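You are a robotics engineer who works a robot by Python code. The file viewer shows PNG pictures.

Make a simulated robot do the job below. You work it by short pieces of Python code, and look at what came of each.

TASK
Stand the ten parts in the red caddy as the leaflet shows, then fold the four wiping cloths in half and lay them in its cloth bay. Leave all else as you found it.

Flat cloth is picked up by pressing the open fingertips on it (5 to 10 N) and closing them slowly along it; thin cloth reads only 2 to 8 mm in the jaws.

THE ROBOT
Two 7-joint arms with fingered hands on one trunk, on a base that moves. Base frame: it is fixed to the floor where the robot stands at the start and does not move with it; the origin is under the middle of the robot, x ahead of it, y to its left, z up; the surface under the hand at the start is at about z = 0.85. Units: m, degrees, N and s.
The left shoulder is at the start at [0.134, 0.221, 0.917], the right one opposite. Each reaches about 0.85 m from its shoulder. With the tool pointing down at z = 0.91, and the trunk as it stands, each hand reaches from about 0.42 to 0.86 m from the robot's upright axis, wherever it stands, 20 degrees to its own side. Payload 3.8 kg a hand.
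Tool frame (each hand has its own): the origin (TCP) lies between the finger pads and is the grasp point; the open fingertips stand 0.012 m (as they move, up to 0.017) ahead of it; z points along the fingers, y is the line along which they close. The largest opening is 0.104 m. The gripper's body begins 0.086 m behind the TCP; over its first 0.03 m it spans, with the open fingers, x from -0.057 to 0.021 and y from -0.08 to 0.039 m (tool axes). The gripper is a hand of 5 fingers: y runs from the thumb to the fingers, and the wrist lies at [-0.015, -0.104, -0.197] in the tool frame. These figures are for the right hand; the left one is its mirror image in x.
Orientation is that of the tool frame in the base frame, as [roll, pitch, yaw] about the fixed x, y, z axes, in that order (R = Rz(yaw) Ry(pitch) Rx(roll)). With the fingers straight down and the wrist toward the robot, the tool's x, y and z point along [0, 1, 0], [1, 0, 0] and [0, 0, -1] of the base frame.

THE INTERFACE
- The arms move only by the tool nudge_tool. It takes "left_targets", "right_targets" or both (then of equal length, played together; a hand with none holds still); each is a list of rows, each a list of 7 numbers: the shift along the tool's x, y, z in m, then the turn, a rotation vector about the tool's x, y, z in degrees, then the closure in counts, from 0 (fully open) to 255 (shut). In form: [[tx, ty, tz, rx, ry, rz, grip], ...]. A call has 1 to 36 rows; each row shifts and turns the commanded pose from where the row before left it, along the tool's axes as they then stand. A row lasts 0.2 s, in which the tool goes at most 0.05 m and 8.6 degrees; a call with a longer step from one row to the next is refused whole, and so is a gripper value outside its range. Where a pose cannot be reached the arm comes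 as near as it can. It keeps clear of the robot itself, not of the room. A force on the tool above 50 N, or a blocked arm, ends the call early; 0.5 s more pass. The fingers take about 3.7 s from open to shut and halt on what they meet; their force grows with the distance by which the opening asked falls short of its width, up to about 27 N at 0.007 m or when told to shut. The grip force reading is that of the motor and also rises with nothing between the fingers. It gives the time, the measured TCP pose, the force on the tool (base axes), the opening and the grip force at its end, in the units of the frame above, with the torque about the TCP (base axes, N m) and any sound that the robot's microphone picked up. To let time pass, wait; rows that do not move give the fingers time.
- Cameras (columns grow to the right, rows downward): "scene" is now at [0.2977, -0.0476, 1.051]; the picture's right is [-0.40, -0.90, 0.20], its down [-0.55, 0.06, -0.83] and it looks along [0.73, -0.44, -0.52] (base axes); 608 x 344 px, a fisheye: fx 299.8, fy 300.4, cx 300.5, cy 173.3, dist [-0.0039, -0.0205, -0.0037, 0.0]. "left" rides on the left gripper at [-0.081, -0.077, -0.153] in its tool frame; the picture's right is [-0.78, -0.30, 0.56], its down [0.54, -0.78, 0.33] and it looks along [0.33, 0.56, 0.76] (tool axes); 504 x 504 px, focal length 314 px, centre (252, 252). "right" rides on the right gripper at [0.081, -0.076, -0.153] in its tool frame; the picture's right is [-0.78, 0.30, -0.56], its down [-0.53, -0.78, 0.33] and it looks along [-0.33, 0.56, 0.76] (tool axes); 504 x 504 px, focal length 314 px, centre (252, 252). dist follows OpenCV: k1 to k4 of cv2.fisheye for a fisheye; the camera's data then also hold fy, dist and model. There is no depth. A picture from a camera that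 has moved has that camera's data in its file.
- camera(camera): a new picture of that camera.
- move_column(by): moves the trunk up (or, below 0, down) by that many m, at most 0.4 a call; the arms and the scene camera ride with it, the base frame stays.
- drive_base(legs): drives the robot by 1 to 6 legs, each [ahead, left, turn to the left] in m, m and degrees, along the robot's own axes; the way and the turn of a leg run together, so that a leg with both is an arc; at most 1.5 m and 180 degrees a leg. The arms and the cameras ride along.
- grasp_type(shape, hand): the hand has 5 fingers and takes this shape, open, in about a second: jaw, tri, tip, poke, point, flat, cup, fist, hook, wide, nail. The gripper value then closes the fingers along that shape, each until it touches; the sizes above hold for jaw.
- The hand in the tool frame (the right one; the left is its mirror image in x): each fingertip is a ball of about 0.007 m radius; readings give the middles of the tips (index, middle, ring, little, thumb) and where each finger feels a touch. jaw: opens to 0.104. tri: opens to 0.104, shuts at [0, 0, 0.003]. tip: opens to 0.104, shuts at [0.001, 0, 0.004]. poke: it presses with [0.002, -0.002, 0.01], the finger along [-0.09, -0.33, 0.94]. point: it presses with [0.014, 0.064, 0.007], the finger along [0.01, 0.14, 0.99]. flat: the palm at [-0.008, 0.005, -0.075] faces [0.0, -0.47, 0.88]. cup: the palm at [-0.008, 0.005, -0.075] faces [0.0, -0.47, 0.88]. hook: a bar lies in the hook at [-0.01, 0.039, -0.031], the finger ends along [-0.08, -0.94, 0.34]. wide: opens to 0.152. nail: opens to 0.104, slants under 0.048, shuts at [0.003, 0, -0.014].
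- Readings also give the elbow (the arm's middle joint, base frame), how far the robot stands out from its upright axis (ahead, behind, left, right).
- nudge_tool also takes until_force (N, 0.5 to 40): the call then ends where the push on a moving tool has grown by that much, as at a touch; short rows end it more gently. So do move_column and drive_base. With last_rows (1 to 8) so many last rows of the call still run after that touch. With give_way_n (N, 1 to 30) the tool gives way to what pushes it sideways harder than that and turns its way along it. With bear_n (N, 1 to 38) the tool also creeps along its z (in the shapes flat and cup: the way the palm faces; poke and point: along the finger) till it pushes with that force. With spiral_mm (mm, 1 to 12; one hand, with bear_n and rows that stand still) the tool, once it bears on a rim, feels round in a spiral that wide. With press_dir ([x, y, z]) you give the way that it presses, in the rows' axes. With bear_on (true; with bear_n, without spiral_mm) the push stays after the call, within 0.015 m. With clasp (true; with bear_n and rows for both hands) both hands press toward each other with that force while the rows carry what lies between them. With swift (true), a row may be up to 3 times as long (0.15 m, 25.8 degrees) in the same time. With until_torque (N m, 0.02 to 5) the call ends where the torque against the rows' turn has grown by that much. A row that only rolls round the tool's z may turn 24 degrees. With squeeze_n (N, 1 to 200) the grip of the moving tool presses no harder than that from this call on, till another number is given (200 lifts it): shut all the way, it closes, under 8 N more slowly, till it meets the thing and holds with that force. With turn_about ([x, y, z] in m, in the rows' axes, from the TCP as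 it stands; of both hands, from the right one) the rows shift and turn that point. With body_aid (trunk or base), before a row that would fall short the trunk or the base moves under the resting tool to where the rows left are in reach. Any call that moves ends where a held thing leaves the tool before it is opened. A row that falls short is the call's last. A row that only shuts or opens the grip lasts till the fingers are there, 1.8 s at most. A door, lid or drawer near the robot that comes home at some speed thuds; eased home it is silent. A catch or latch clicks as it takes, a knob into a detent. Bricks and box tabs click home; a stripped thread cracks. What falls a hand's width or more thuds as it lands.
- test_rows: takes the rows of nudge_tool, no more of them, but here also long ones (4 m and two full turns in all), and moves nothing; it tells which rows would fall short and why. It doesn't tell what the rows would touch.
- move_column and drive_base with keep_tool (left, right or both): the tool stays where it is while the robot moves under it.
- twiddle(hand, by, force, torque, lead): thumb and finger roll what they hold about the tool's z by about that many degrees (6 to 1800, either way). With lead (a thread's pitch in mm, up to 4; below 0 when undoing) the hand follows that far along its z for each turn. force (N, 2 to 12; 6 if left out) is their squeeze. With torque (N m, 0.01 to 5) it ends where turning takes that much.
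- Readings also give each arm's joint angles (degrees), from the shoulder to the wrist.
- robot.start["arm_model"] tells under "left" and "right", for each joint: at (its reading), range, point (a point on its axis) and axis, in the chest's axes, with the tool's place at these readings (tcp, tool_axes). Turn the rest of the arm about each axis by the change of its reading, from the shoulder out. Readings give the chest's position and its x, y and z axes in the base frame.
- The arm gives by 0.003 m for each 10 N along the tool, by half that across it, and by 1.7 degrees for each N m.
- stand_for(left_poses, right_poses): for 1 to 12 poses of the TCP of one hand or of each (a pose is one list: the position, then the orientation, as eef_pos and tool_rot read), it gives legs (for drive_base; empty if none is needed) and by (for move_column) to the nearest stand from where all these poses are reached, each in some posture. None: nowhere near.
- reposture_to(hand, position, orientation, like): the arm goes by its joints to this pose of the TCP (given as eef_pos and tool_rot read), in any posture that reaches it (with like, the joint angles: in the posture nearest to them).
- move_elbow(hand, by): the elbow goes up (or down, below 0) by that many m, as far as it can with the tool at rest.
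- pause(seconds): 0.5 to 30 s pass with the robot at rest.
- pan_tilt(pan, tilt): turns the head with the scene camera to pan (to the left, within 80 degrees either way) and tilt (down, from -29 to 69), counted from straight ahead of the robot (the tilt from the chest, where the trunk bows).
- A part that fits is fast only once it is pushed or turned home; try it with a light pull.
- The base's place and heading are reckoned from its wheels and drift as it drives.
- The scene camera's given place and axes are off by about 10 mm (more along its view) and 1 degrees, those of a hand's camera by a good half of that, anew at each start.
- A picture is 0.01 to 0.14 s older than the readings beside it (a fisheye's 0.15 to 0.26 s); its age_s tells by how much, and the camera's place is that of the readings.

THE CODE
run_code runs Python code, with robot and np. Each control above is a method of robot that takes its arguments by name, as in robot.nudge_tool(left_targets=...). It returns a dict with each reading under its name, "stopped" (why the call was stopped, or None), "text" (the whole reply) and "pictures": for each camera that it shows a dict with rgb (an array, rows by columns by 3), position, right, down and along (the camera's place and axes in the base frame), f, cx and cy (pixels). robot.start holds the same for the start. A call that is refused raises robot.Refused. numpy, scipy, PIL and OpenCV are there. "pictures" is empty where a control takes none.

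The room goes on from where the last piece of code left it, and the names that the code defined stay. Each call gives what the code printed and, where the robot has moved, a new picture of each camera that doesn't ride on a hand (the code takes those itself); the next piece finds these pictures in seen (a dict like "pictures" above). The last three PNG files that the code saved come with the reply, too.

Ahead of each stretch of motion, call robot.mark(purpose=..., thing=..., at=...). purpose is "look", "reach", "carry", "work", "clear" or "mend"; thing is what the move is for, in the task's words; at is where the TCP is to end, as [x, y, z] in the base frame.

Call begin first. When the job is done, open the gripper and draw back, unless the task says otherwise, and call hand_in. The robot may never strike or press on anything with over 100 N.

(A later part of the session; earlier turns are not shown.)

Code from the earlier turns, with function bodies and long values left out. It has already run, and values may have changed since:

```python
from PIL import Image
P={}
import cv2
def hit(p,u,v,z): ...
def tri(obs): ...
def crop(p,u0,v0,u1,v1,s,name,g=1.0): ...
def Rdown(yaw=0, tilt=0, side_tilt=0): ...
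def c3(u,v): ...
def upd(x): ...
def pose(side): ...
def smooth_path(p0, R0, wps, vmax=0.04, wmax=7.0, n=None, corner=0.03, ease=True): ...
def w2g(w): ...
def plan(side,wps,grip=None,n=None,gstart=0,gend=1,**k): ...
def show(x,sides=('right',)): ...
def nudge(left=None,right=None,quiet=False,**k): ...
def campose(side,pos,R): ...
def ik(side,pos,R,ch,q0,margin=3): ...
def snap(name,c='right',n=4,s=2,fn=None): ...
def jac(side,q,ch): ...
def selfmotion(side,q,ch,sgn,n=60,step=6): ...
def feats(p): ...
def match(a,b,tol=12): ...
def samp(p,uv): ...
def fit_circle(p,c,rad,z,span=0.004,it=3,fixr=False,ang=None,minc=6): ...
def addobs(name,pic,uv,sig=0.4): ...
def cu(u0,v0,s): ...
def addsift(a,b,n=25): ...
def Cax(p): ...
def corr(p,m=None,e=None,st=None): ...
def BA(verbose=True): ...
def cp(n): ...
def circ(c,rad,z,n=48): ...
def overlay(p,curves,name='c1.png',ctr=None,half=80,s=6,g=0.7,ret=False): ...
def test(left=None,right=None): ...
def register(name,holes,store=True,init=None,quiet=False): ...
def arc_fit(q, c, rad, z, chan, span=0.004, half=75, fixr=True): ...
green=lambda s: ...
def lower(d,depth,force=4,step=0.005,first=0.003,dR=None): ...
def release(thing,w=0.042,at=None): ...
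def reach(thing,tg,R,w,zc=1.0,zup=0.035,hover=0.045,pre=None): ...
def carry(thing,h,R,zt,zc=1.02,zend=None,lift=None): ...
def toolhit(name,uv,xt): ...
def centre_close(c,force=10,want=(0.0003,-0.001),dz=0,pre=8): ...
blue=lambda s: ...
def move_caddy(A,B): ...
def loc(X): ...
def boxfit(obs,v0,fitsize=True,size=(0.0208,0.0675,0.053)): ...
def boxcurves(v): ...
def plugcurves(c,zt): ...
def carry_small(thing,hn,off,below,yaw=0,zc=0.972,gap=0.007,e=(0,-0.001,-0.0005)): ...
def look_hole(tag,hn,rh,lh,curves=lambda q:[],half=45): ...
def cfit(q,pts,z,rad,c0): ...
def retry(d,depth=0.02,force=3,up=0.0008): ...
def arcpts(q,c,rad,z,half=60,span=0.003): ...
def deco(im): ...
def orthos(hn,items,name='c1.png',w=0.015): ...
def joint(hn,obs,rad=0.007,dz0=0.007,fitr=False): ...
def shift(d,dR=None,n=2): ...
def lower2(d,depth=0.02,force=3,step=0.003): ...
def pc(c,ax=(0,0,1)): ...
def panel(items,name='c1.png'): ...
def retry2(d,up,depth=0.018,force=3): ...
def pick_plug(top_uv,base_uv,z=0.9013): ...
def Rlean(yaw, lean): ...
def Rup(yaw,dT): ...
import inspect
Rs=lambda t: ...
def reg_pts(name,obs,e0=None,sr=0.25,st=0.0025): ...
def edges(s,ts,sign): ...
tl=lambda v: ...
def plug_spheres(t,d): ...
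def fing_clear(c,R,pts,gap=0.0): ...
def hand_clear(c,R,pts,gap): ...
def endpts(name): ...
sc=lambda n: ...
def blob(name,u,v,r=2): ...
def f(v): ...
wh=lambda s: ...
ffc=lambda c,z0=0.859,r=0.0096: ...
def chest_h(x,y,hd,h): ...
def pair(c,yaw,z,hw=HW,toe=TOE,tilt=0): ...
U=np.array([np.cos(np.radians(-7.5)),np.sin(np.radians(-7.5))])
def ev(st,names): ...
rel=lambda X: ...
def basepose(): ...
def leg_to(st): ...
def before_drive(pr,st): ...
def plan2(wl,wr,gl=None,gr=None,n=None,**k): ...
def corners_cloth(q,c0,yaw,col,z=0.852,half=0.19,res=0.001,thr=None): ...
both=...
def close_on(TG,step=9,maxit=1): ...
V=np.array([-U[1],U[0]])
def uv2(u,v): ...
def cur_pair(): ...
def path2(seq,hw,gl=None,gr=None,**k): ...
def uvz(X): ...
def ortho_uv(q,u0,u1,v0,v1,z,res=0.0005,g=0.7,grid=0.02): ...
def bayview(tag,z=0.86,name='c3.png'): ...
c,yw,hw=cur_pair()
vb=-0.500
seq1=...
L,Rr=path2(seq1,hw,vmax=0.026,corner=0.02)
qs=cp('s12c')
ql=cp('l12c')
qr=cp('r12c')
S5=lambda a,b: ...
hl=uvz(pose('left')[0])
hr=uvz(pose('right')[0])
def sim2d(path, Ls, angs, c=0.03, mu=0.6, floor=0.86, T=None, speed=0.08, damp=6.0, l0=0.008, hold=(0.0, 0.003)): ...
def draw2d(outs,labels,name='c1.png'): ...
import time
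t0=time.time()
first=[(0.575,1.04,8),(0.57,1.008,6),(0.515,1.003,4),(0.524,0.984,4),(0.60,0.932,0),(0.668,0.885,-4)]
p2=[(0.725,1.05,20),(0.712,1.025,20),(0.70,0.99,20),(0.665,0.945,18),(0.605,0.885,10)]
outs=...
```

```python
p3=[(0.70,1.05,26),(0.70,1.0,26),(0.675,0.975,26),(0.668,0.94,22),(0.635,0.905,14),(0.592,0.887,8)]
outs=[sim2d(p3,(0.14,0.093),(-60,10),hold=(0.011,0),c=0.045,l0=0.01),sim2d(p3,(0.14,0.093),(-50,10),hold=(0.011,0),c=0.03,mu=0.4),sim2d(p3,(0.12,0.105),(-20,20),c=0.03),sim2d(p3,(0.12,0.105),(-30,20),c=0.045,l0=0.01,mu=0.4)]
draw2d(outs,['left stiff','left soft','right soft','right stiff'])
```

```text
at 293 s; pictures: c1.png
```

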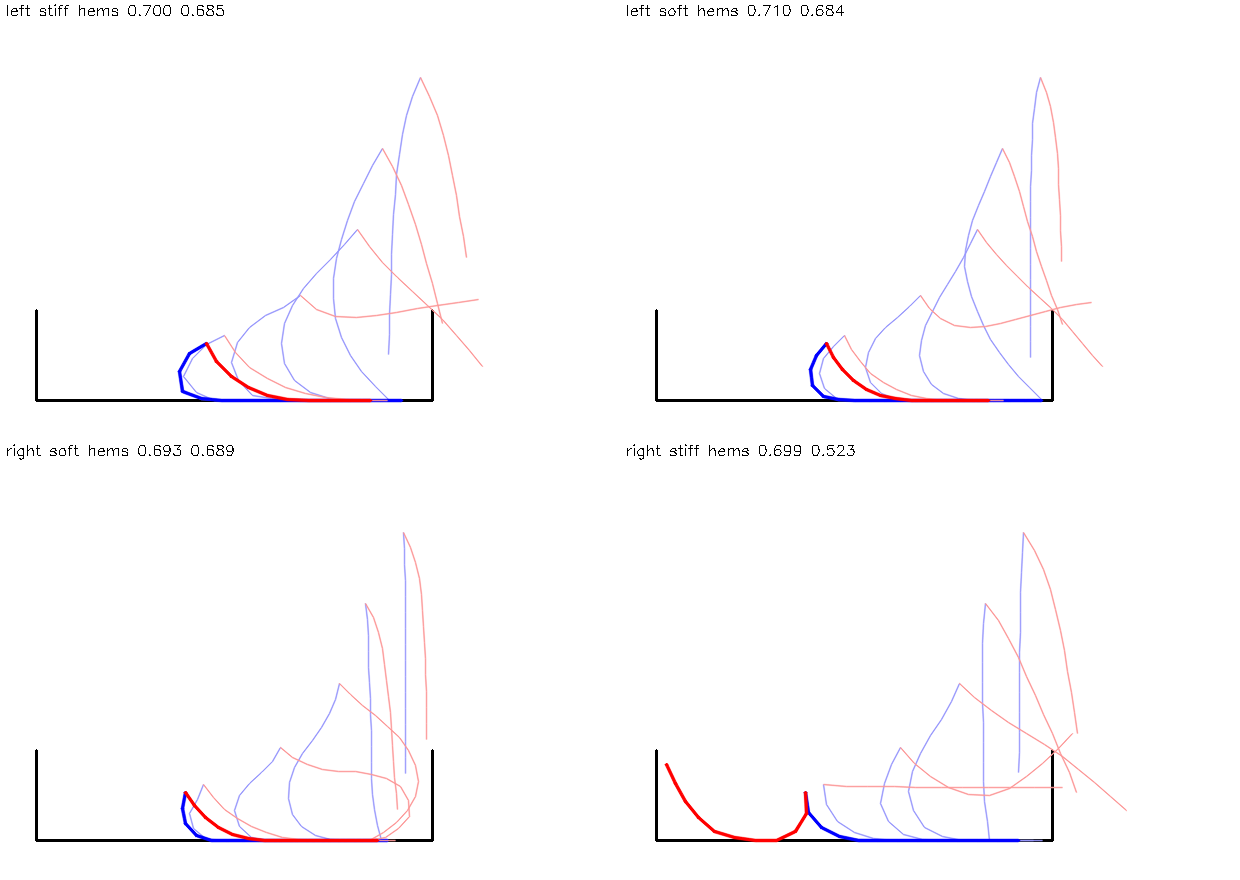

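```python
c,yw,hw=cur_pair(); vb=-0.500
seq=[(uv2(0.76,-0.495),-7.5,1.052,26),(uv2(0.702,vb),-7.5,1.05,26),(uv2(0.70,vb),-7.5,1.0,26),(uv2(0.676,vb),-7.5,0.975,26),(uv2(0.664,vb),-7.5,0.94,22),(uv2(0.645,vb),-7.5,0.918,18)]
L,Rr=path2(seq,hw,vmax=0.016,corner=0.012); print(len(L))
if test(L,Rr):
    x=nudge(L,Rr); both('13c'); snap('s13c','scene',n=4,s=0); crop(P['s13c'],190,90,420,260,6,'c2.png',0.7)
```

```text
21
TEST: every row is in reach
t 298.2 stopped: None
left [0.5885, -0.4731, 0.9184] [162.0, -0.1, 74.7] F [0.5, -0.1, 0.0] T [0.01, 0.06, 0.0] w 0.0056 gf 27.1 q [52.9, 11.4, -57.8, 82.1, 4.3, -63.8, 52.3]
right [0.5608, -0.6864, 0.9181] [161.8, -0.4, 90.2] F [-0.1, -0.2, 0.0] T [0.0, -0.01, 0.0] w 0.0 gf 26.7 q [42.3, 49.8, -43.5, 94.9, 32.9, -44.4, 33.5]
  left joints allow a turn about the tool's z of : [110.0, -80.0]
  right joints allow a turn about the tool's z of : [160.0, -120.0]
at 298 s; pictures: scene, c1.png, c2.png
```

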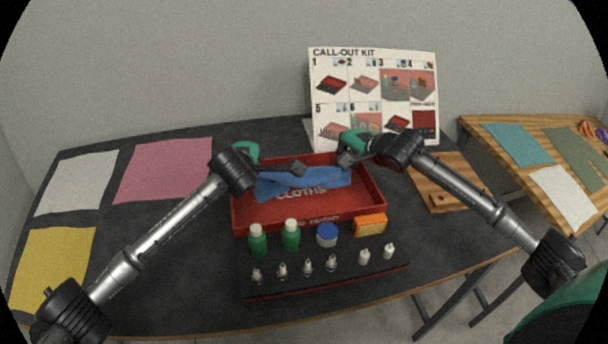

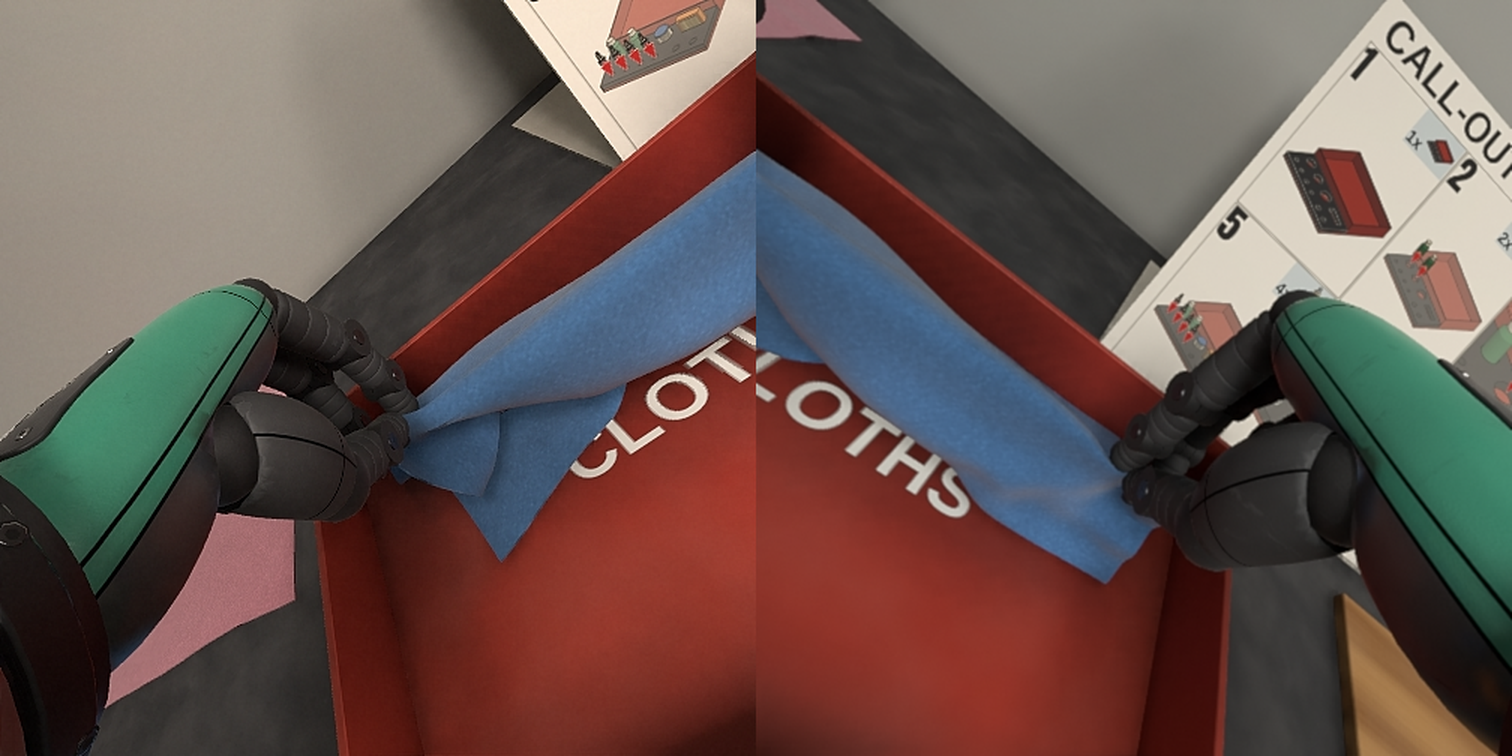

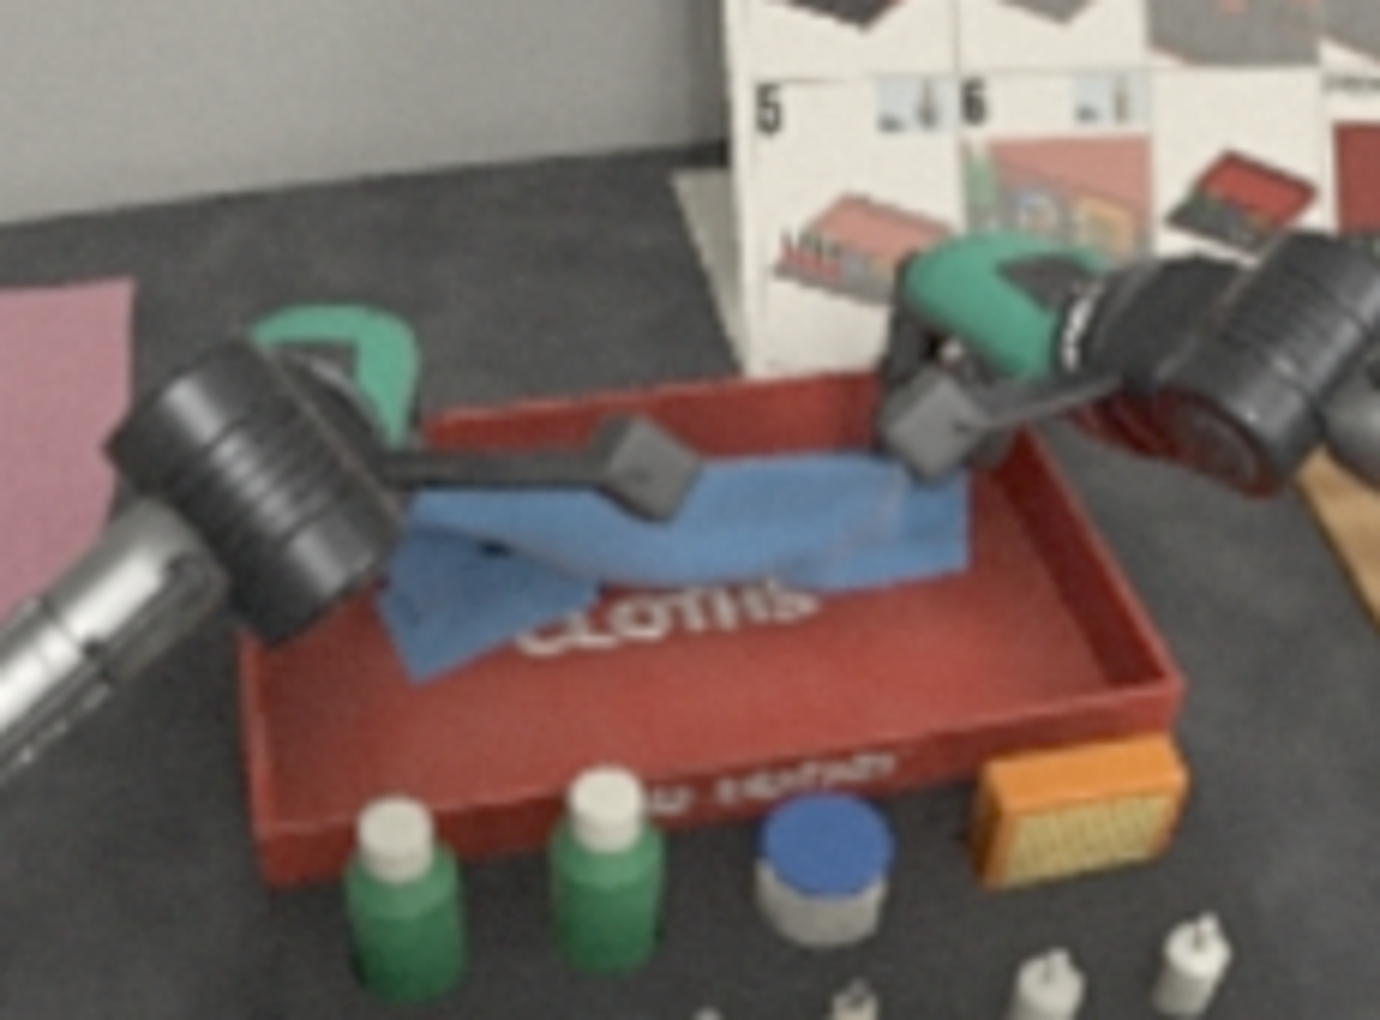

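```python
qs=cp('s13c'); ql=cp('l13c'); qr=cp('r13c'); S6=lambda a,b:(190+(a+.5)/6-.5,90+(b+.5)/6-.5)
for nm,obs in [('near L',[(ql,502/1.5,561/1.5),(qs,*S6(418,683))]),('near R',[(qr,(1108-756)/1.5,583/1.5),(qs,*S6(968,567))])]:
    X,res=tri(obs); print(nm,uvz(X),res)
p3r=[(0.702,1.05,26),(0.70,1.0,26),(0.676,0.975,26),(0.664,0.94,22),(0.645,0.918,18)]
outs=[];lb=[]
for c_,mu_,ang in [(0.04,0.2,-70),(0.05,0.3,-80),(0.03,0.15,-70),(0.06,0.3,-70)]:
    outs.append(sim2d(p3r,(0.14,0.093),(ang,10),hold=(0.011,0),c=c_,mu=mu_,l0=0.01)); lb.append('c%.3f mu%.2f'%(c_,mu_))
draw2d(outs,lb)
im=np.hstack([P['l13c']['rgb'][220:400,240:440],P['r13c']['rgb'][230:410,90:290]]); Image.fromarray((255*(im/255)**0.6).astype(np.uint8)).resize((1600,720),Image.BICUBIC).save('c2.png')
```

```text
near L [ 0.6112 -0.3999  0.8676] [array([2.1, 0.8]), array([-0.4, -0.4])]
near R [ 0.6245 -0.6271  0.8722] [array([-2.3, -0.6]), array([ 0.5, -0.3])]
at 298 s; pictures: c1.png, c2.png
```

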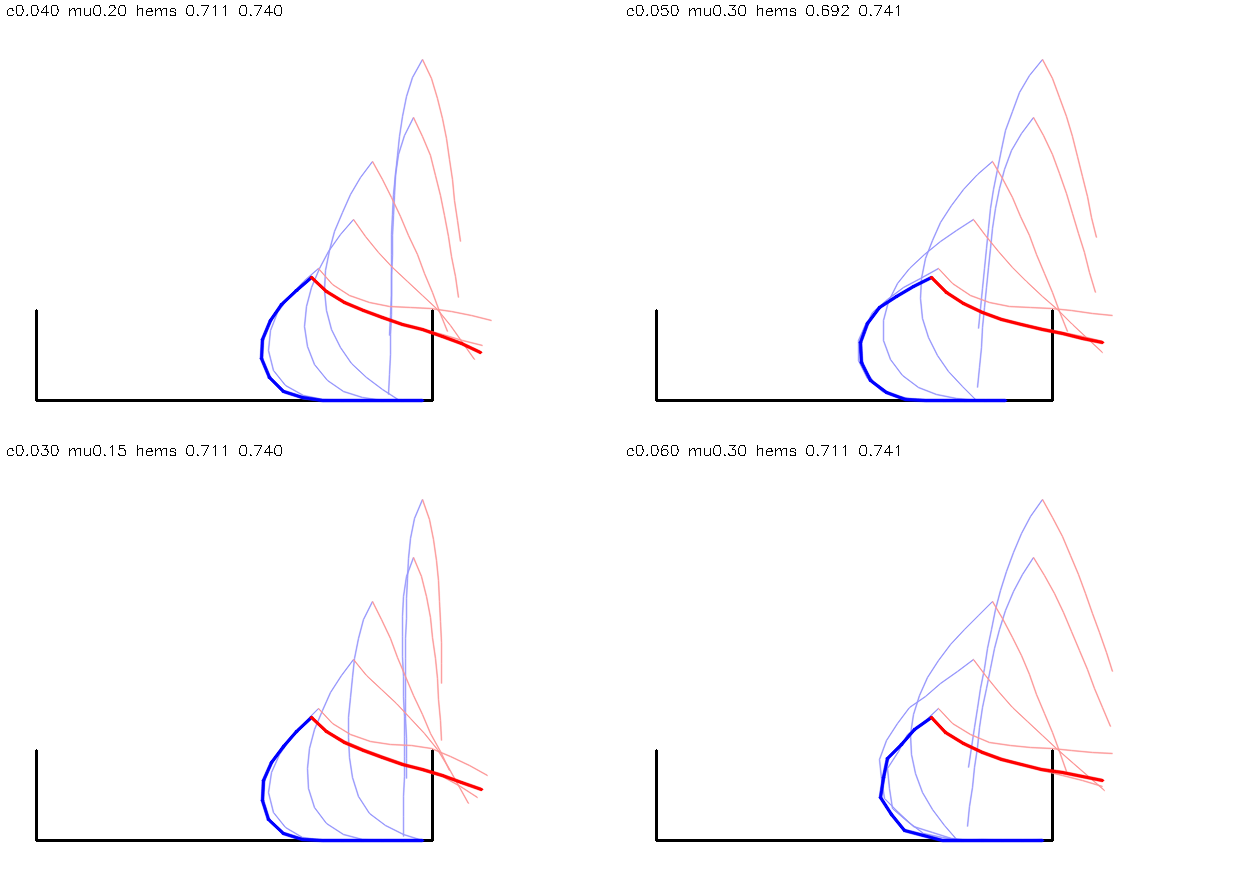

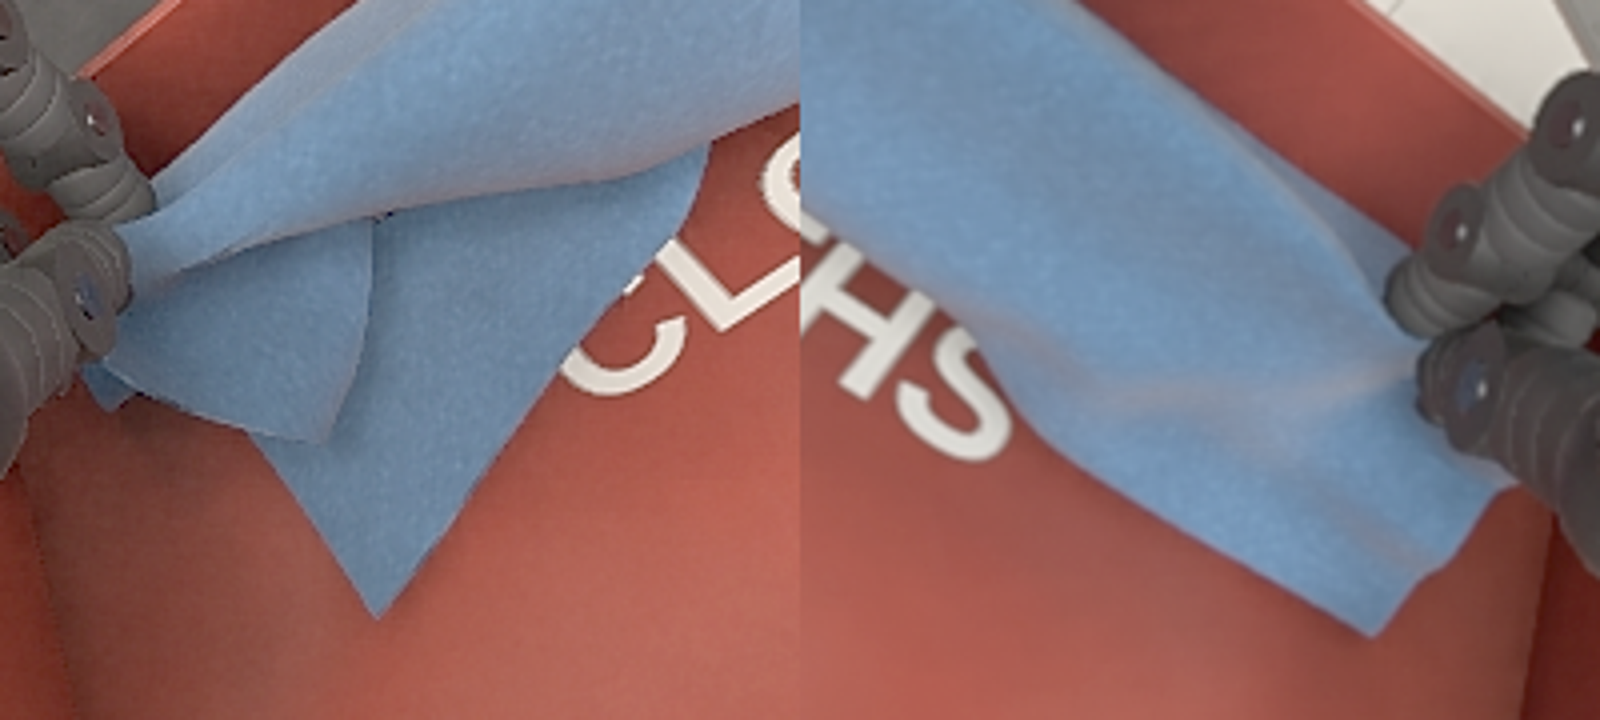

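```python
src=inspect.getsource(sim2d).replace("pw=np.maximum(0.005-m,0)","pw=np.maximum(0.0075-m,0)").replace("np.minimum(Y[:,1],0.901)","np.minimum(Y[:,1],0.8995)").replace("(0.518,0.716)","(0.514,0.720)"); exec(src)
base=[(0.76,1.05,26),(0.76,1.012,26),(0.70,0.975,24),(0.64,0.94,16),(0.60,0.915,8),(0.557,0.888,0)]
outs=[sim2d(base,(0.144,0.097),(-60,10),hold=(0.011,0),c=0.035,mu=0.5,l0=0.007),sim2d(base+[(0.604,0.884,4)],(0.144,0.097),(-60,10),hold=(0.011,0),c=0.035,mu=0.5,l0=0.007),
      sim2d(base+[(0.604,0.884,4)],(0.144,0.097),(-60,10),hold=(0.011,0),c=0.028,mu=0.8,l0=0.007),sim2d(base+[(0.58,0.884,4)],(0.122,0.122),(-20,20),c=0.035,mu=0.5,l0=0.007)]
draw2d(outs,['left taut','left tap','left tap soft rough','right tap'])
```

```text
at 298 s; pictures: c1.png
```

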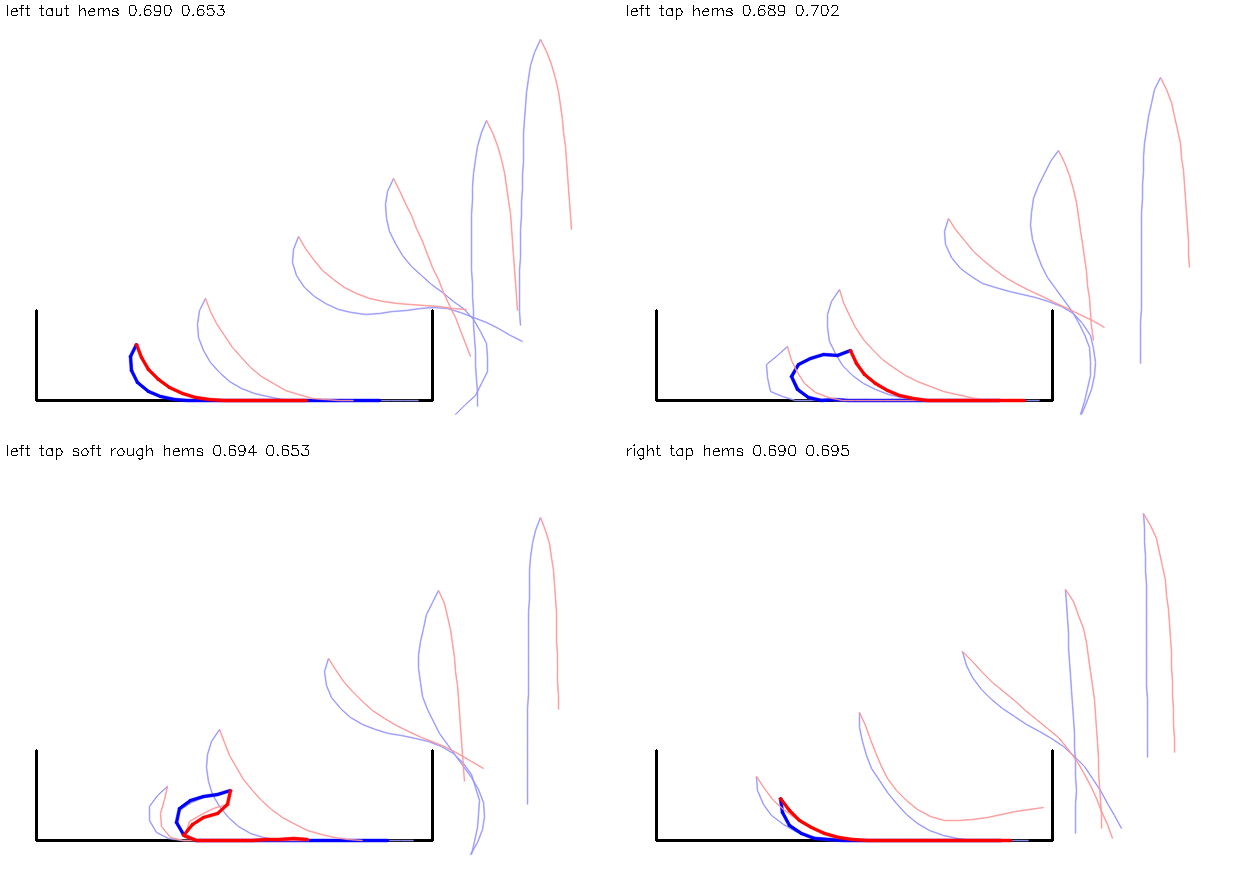

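```python
c,yw,hw=cur_pair(); vb=-0.500
seq=[(uv2(0.665,vb),-7.5,1.0,22),(uv2(0.69,vb),-7.5,1.058,26),(uv2(0.765,-0.496),-7.5,1.055,26),(uv2(0.765,-0.496),-7.5,1.02,26)]
L,Rr=path2(seq,hw,vmax=0.028,corner=0.02); print(len(L))
if test(L,Rr):
    x=nudge(L,Rr); both('14c'); import shutil; shutil.copy('c1.png','c3.png')
    seq=[(uv2(0.74,-0.497),-7.5,1.002,26),(uv2(0.70,vb),-7.5,0.98,24),(uv2(0.64,vb),-7.5,0.942,16),(uv2(0.60,vb),-7.5,0.916,8),(uv2(0.560,vb),-7.5,0.888,0)]
    L,Rr=path2(seq,hw,vmax=0.017,corner=0.015); print(len(L))
    if test(L,Rr):
        x=nudge(L,Rr); both('15c'); snap('s15c','scene',n=4,s=0); crop(P['s15c'],190,110,420,270,6,'c2.png',0.7)
```

```text
13
TEST: every row is in reach
t 301.3 stopped: None
left [0.7079, -0.4849, 1.0193] [154.1, 0.0, 74.3] F [0.8, 0.0, -0.3] T [-0.02, 0.05, -0.03] w 0.0056 gf 27.2 q [70.3, 1.5, -53.4, 54.1, 10.1, -49.3, 43.6]
right [0.6795, -0.6966, 1.0194] [154.2, 0.1, 90.7] F [-0.1, 0.0, -0.3] T [-0.03, -0.03, -0.03] w 0.0 gf 27.1 q [62.8, 34.9, -44.6, 69.2, 40.1, -41.3, 17.6]
  left joints allow a turn about the tool's z of : [50.0, -40.0]
  right joints allow a turn about the tool's z of : [100.0, -50.0]
20
TEST: every row is in reach
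t 306.6 stopped: None
left [0.5041, -0.4625, 0.8878] [-180.0, 0.0, 74.7] F [0.2, 0.0, -0.2] T [-0.02, 0.01, -0.02] w 0.0056 gf 27.0 q [49.4, 11.6, -56.2, 89.5, 16.1, -80.9, 48.3]
right [0.4765, -0.6753, 0.8879] [179.8, 0.1, 90.5] F [0.2, -0.2, 0.0] T [0.02, -0.01, 0.0] w 0.0 gf 26.8 q [41.1, 55.2, -45.0, 103.6, 44.0, -61.3, 32.0]
  left joints allow a turn about the tool's z of : [110.0, -90.0]
  right joints allow a turn about the tool's z of : [160.0, -140.0]
at 307 s; pictures: scene, c3.png, c1.png, c2.png
```

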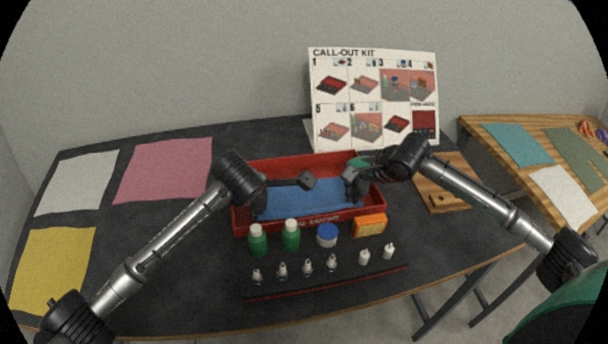

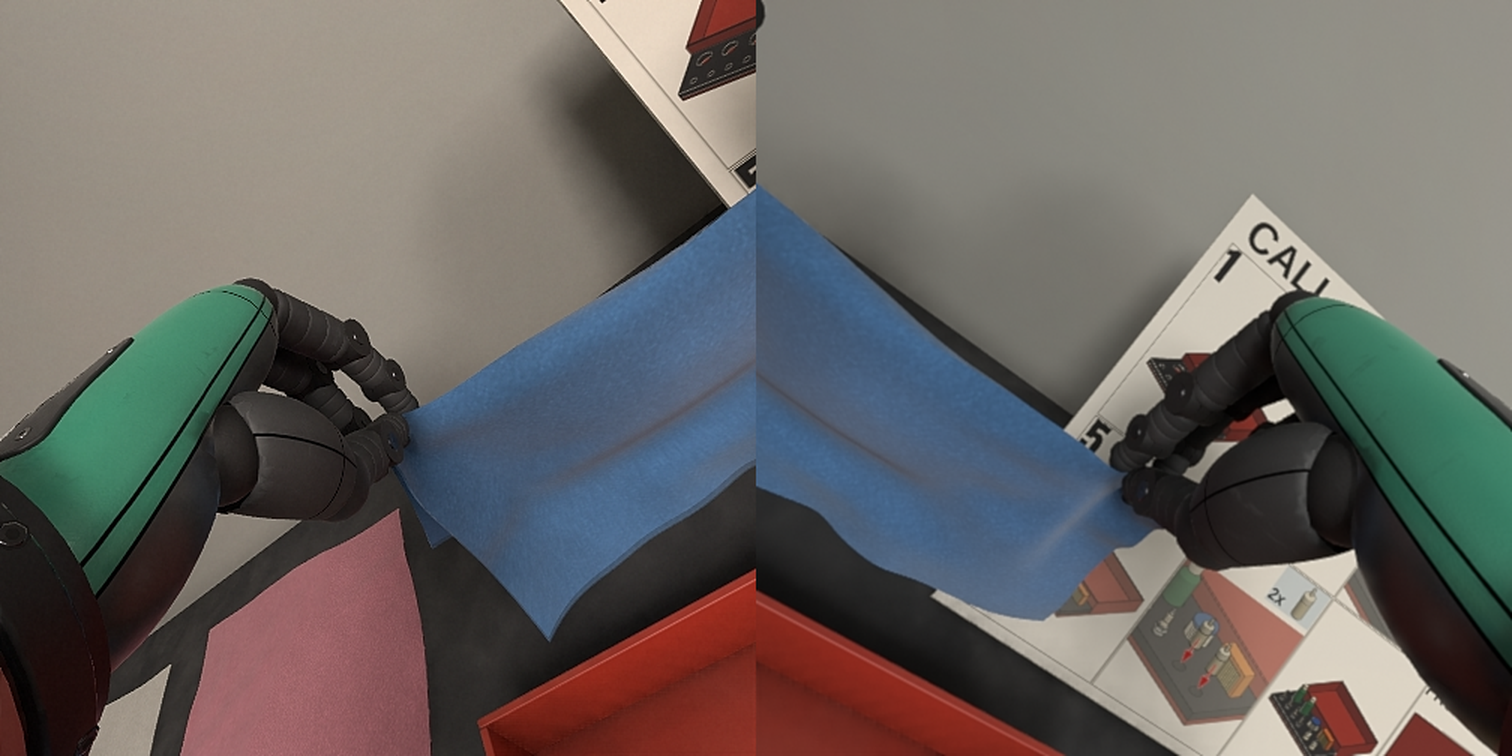

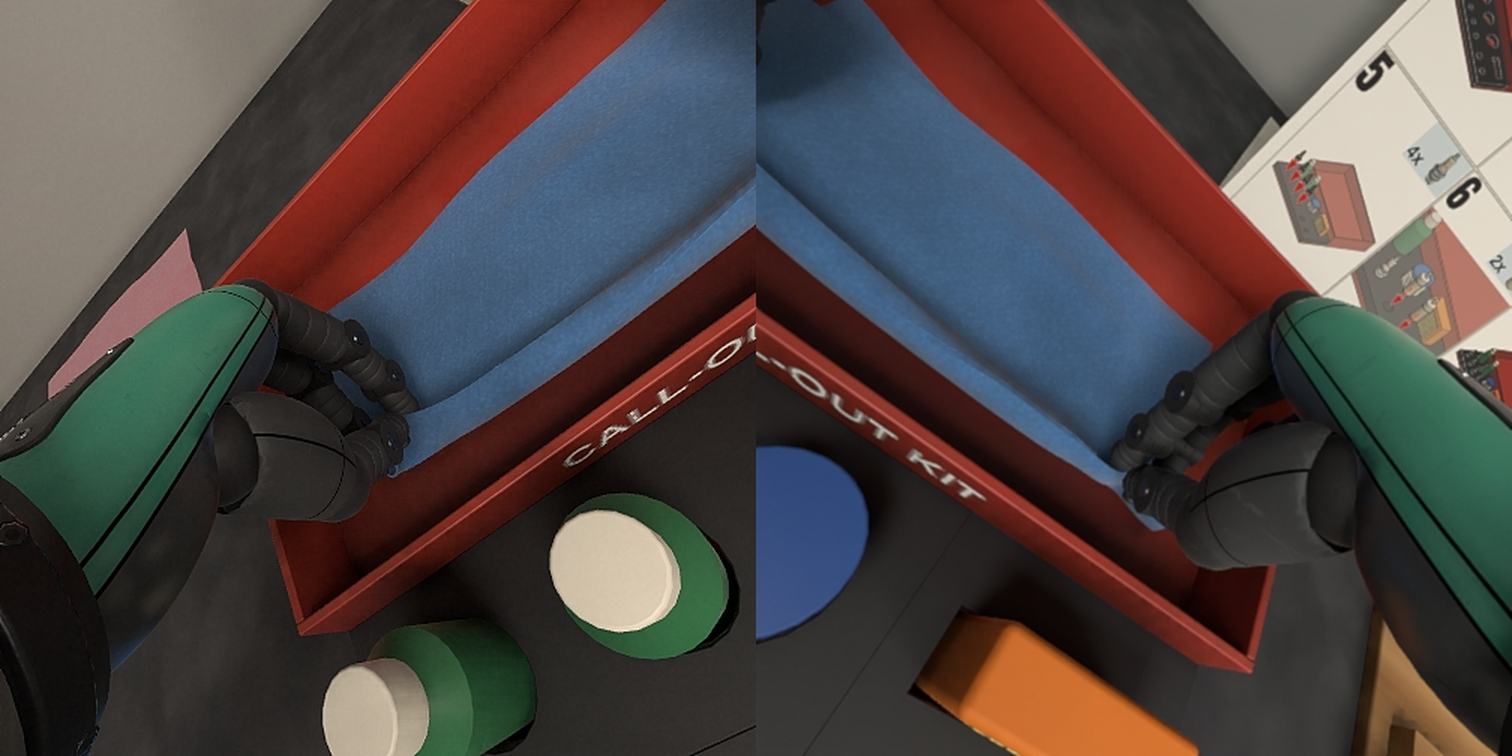

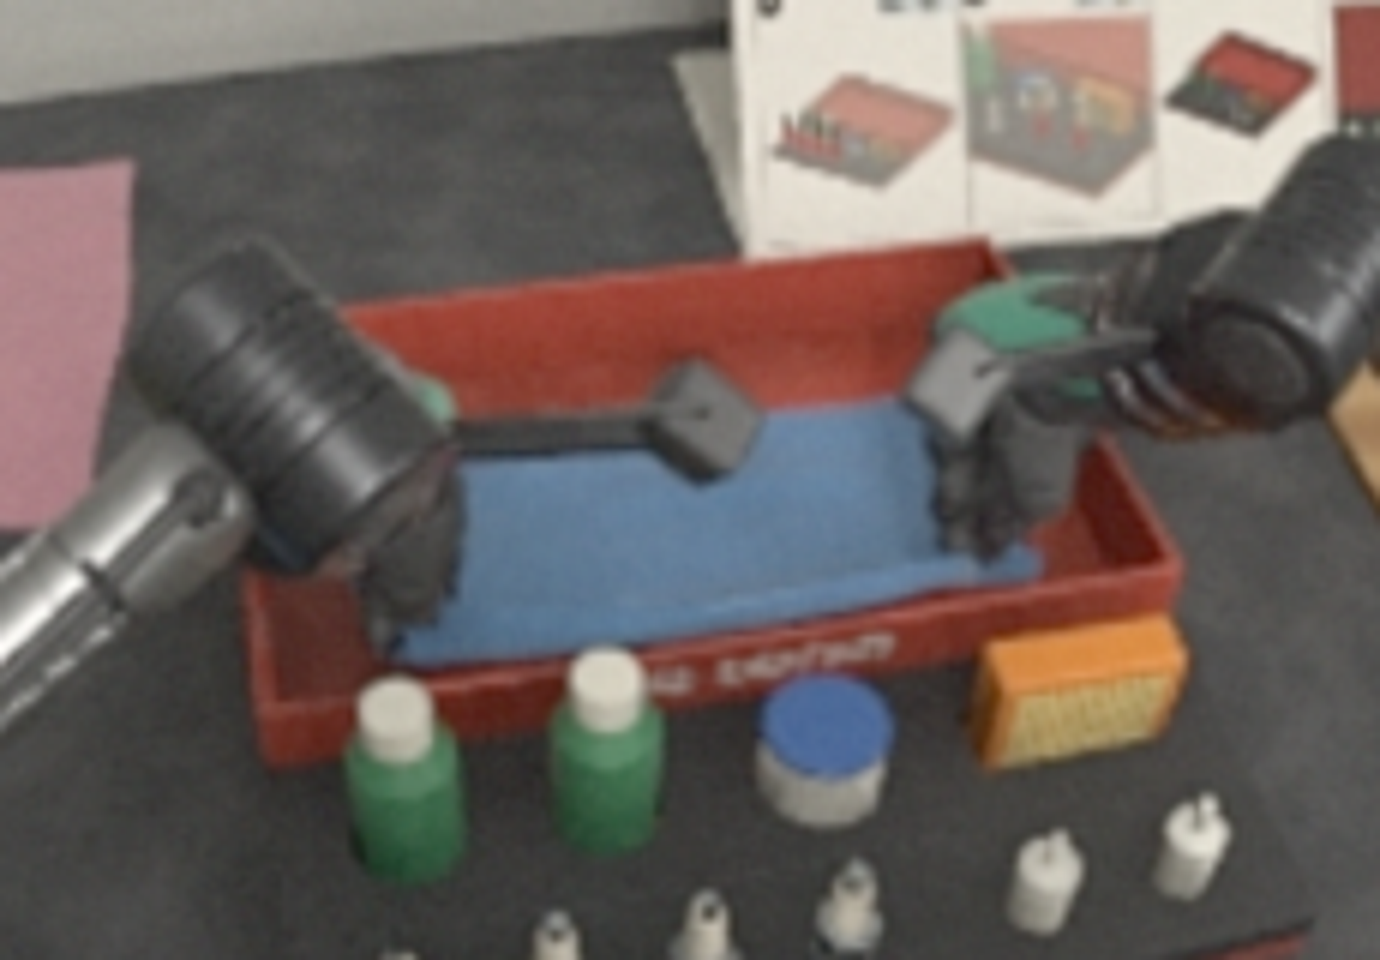

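```python
snap('l15c','left',n=8,s=0); snap('r15c',n=8,s=0)
ims=[ortho_uv(cp(c+'15c'),0.50,0.73,-0.68,-0.32,0.863,res=0.00045,g=1.0) for c in 'lr']
def boost(im):
    g_=cv2.createCLAHE(4.0,(6,6)).apply(im[...,2]); return np.dstack([g_]*3)
Image.fromarray(np.vstack([np.hstack(ims),np.hstack([boost(i) for i in ims])])).save('c1.png')
im=P['l14c']['rgb'][260:450,250:504]; Image.fromarray(np.vstack([np.array(Image.fromarray(a).resize((1270,950//2*1),Image.BICUBIC)) for a in (im,boost(im))])).save('c2.png')
crop(P['l14c'],250,270,504,450,5,'c2.png',0.7)
```

```text
at 307 s; pictures: c1.png, c2.png
```

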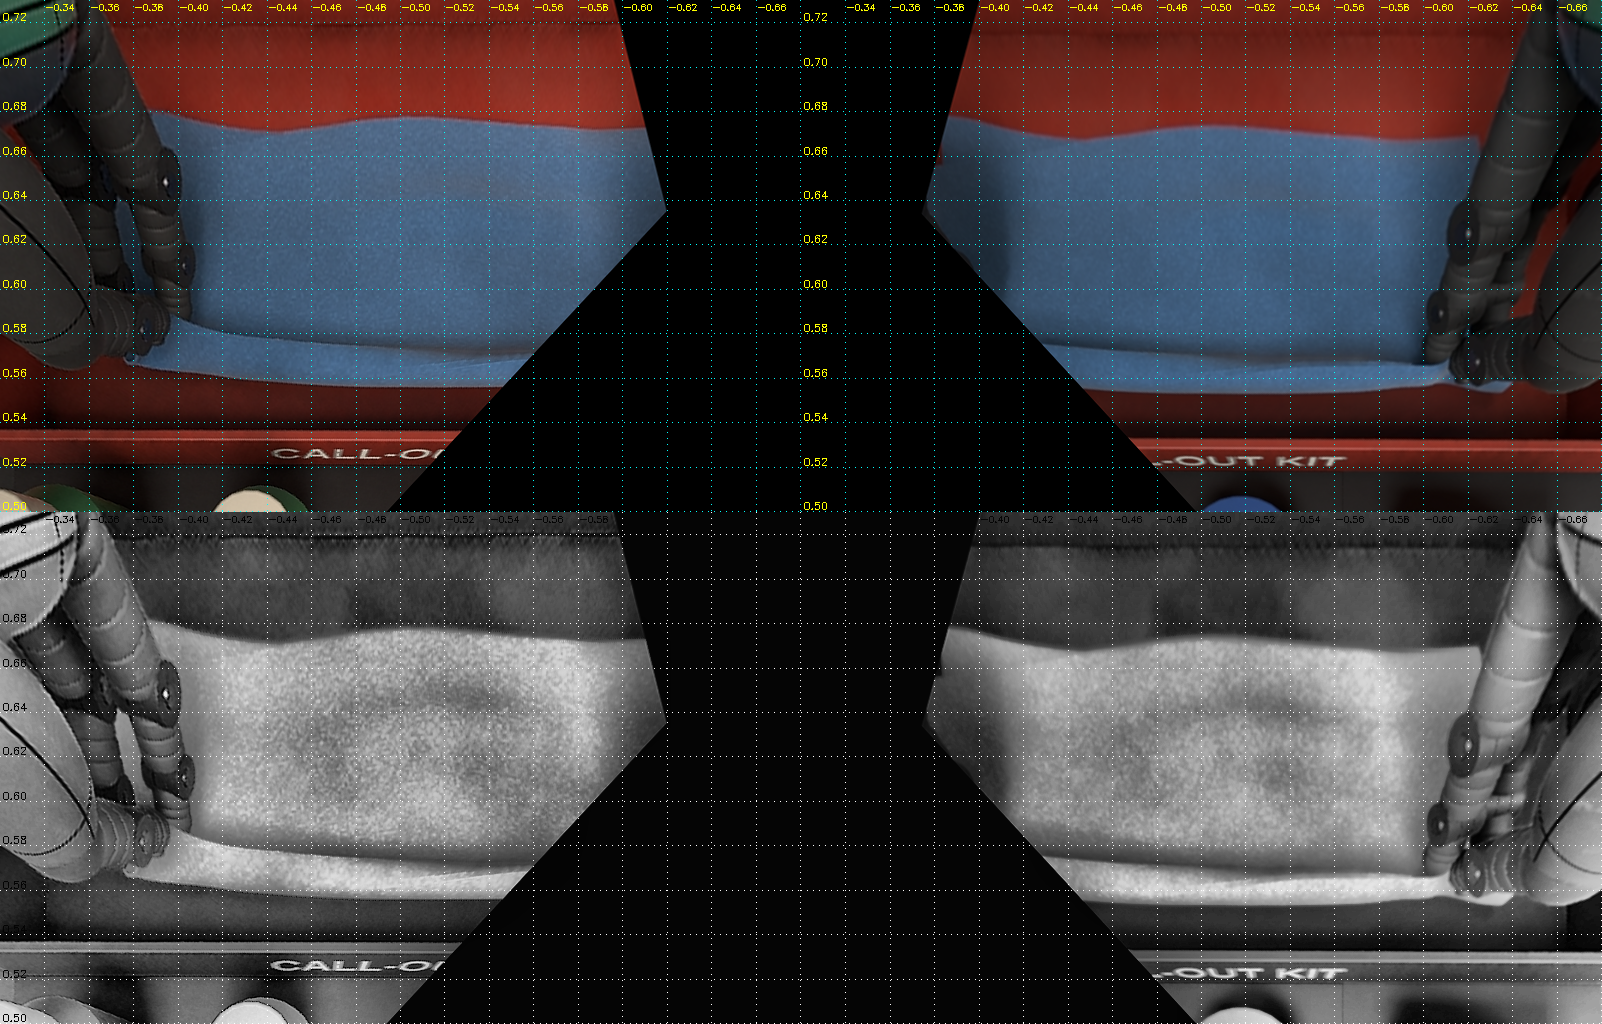

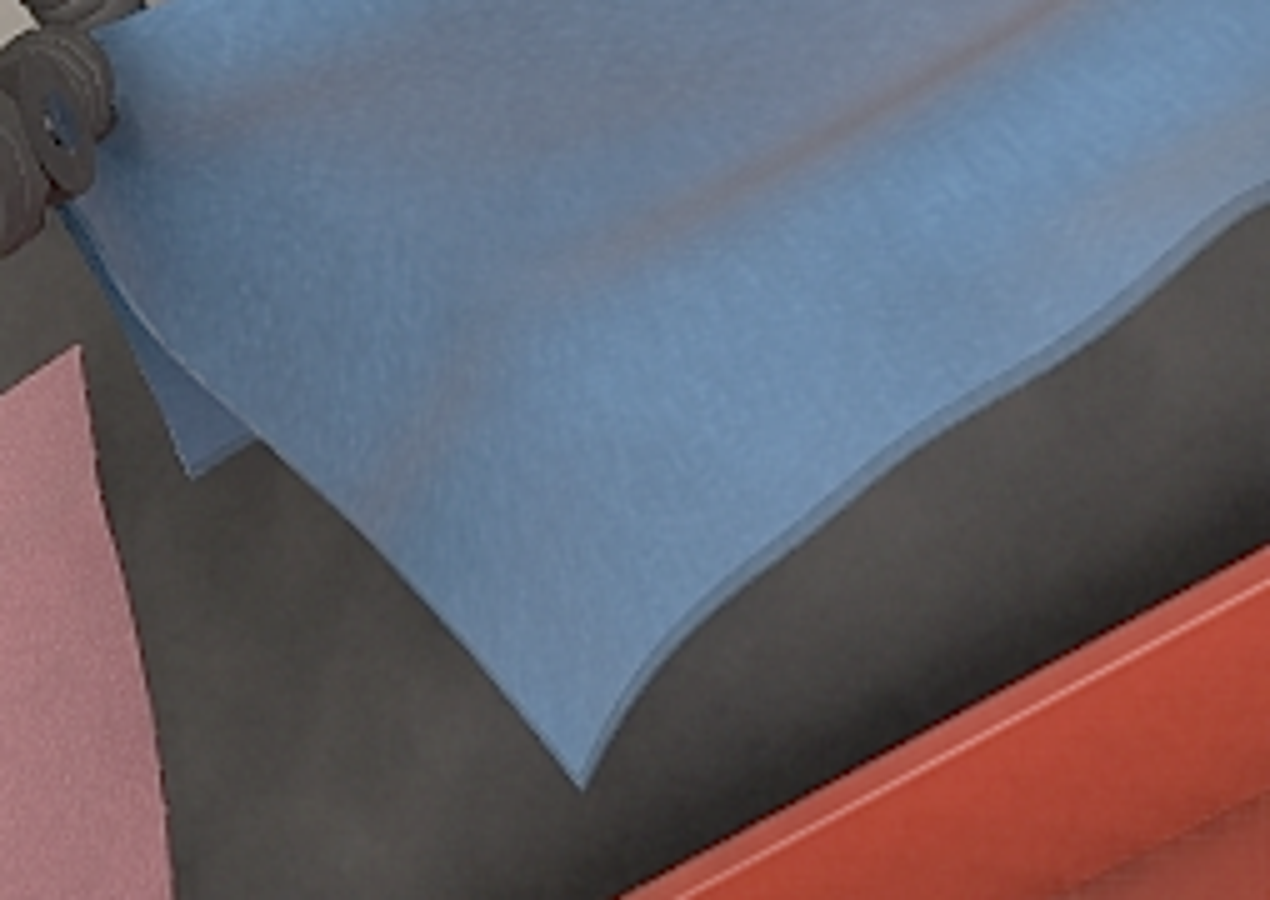

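```python
crop(P['r15c'],0,0,130,100,9,'c1.png',0.6); crop(P['l15c'],160,170,300,330,6,'c2.png',0.55)
qr=cp('r15c'); print([uvz(hit(qr,*uv,0.863)) for uv in [(38,0),(48,1),(70,0)]])
```

```text
[array([ 0.656 , -0.3804,  0.863 ]), array([ 0.6616, -0.3827,  0.863 ]), array([ 0.6773, -0.3862,  0.863 ])]
at 307 s; pictures: c1.png, c2.png
```

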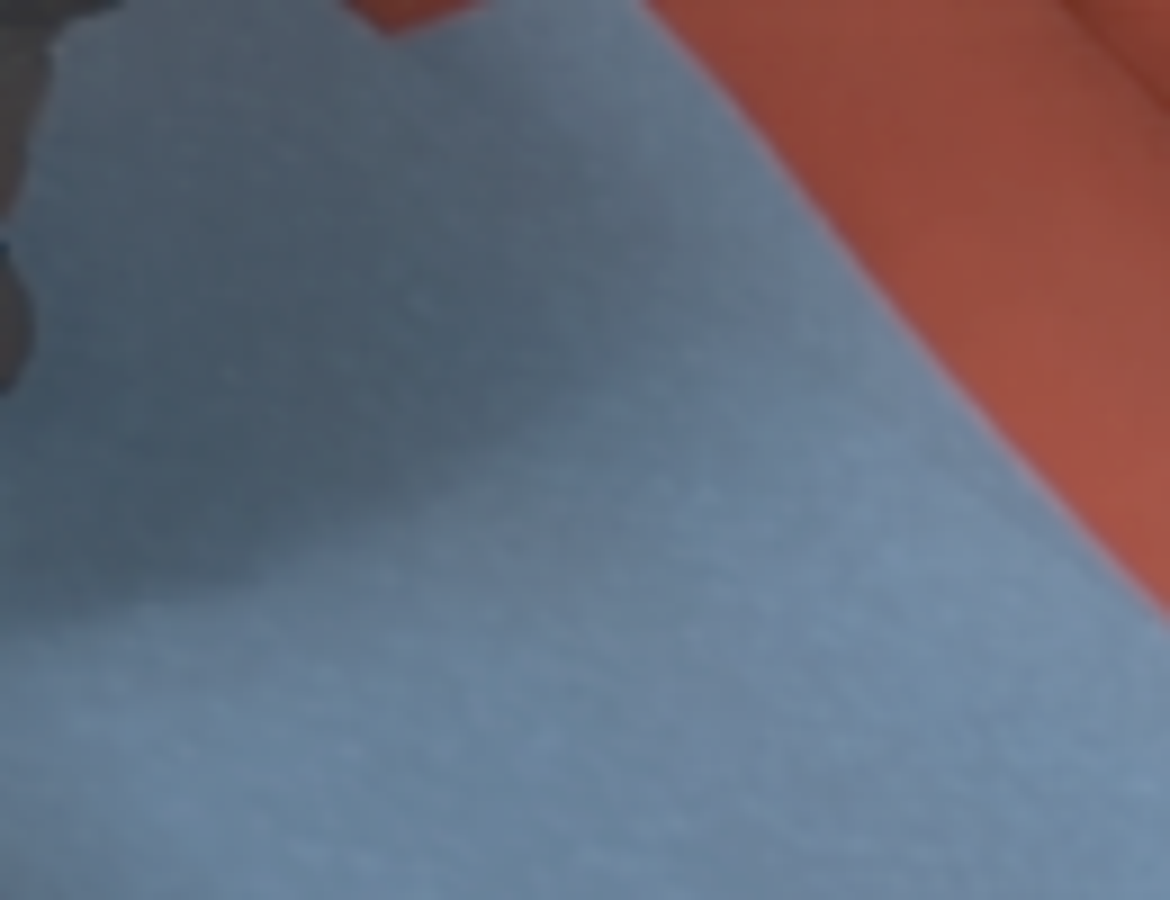

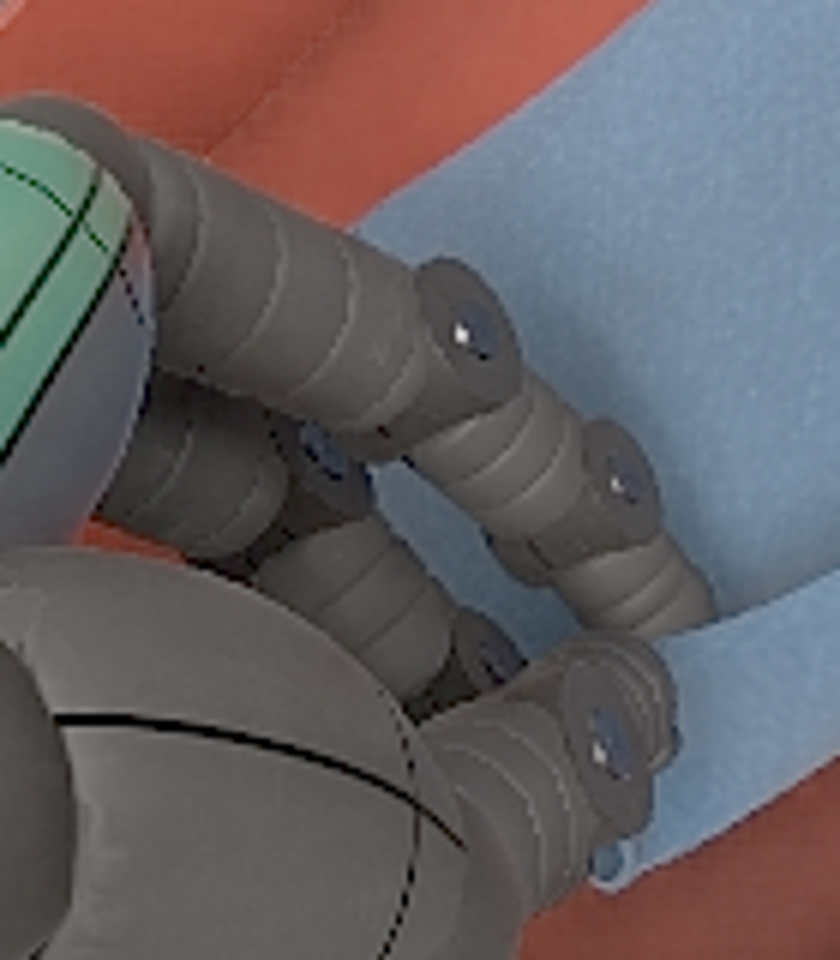

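```python
pl,Rl=pose('left'); pr_,Rr_=pose('right')
U3=np.r_[U,0]; V3=np.r_[V,0]
wl=[(pl+U3*0.004+[0,0,-0.008],Rdown(-15.5,4)),(pl+U3*0.024-V3*0.001+[0,0,-0.010],Rdown(-15.5,8))]
wr=[(pr_+[0,0,-0.008],Rdown(0.5,3)),(pr_+U3*0.002+[0,0,-0.010],Rdown(0.5,6))]
L,Rr=plan2(wl,wr,n=7,corner=0.005)
if test(L,Rr):
    x=nudge(L,Rr); both('16c'); snap('s16c','scene',n=4,s=0)
    ims=[ortho_uv(cp(c+'16c'),0.50,0.73,-0.68,-0.32,0.863,res=0.00045,g=0.8) for c in 'lr']; Image.fromarray(np.hstack(ims)).save('c2.png')
```

```text
TEST: every row is in reach
t 308.4 stopped: None
left [0.5279, -0.467, 0.8784] [172.0, 0.2, 74.2] F [-0.2, 0.3, 0.4] T [-0.06, 0.0, -0.03] w 0.0056 gf 27.4 q [48.7, 13.1, -58.9, 88.3, 9.7, -72.0, 51.6]
right [0.4789, -0.676, 0.878] [174.2, 0.1, 90.4] F [-0.1, 0.0, 0.8] T [0.0, 0.0, -0.02] w 0.0 gf 27.2 q [36.6, 57.0, -44.3, 105.7, 38.0, -54.0, 35.9]
  left joints allow a turn about the tool's z of : [120.0, -80.0]
  right joints allow a turn about the tool's z of : [90.0, -180.0]
at 309 s; pictures: scene, c1.png, c2.png
```

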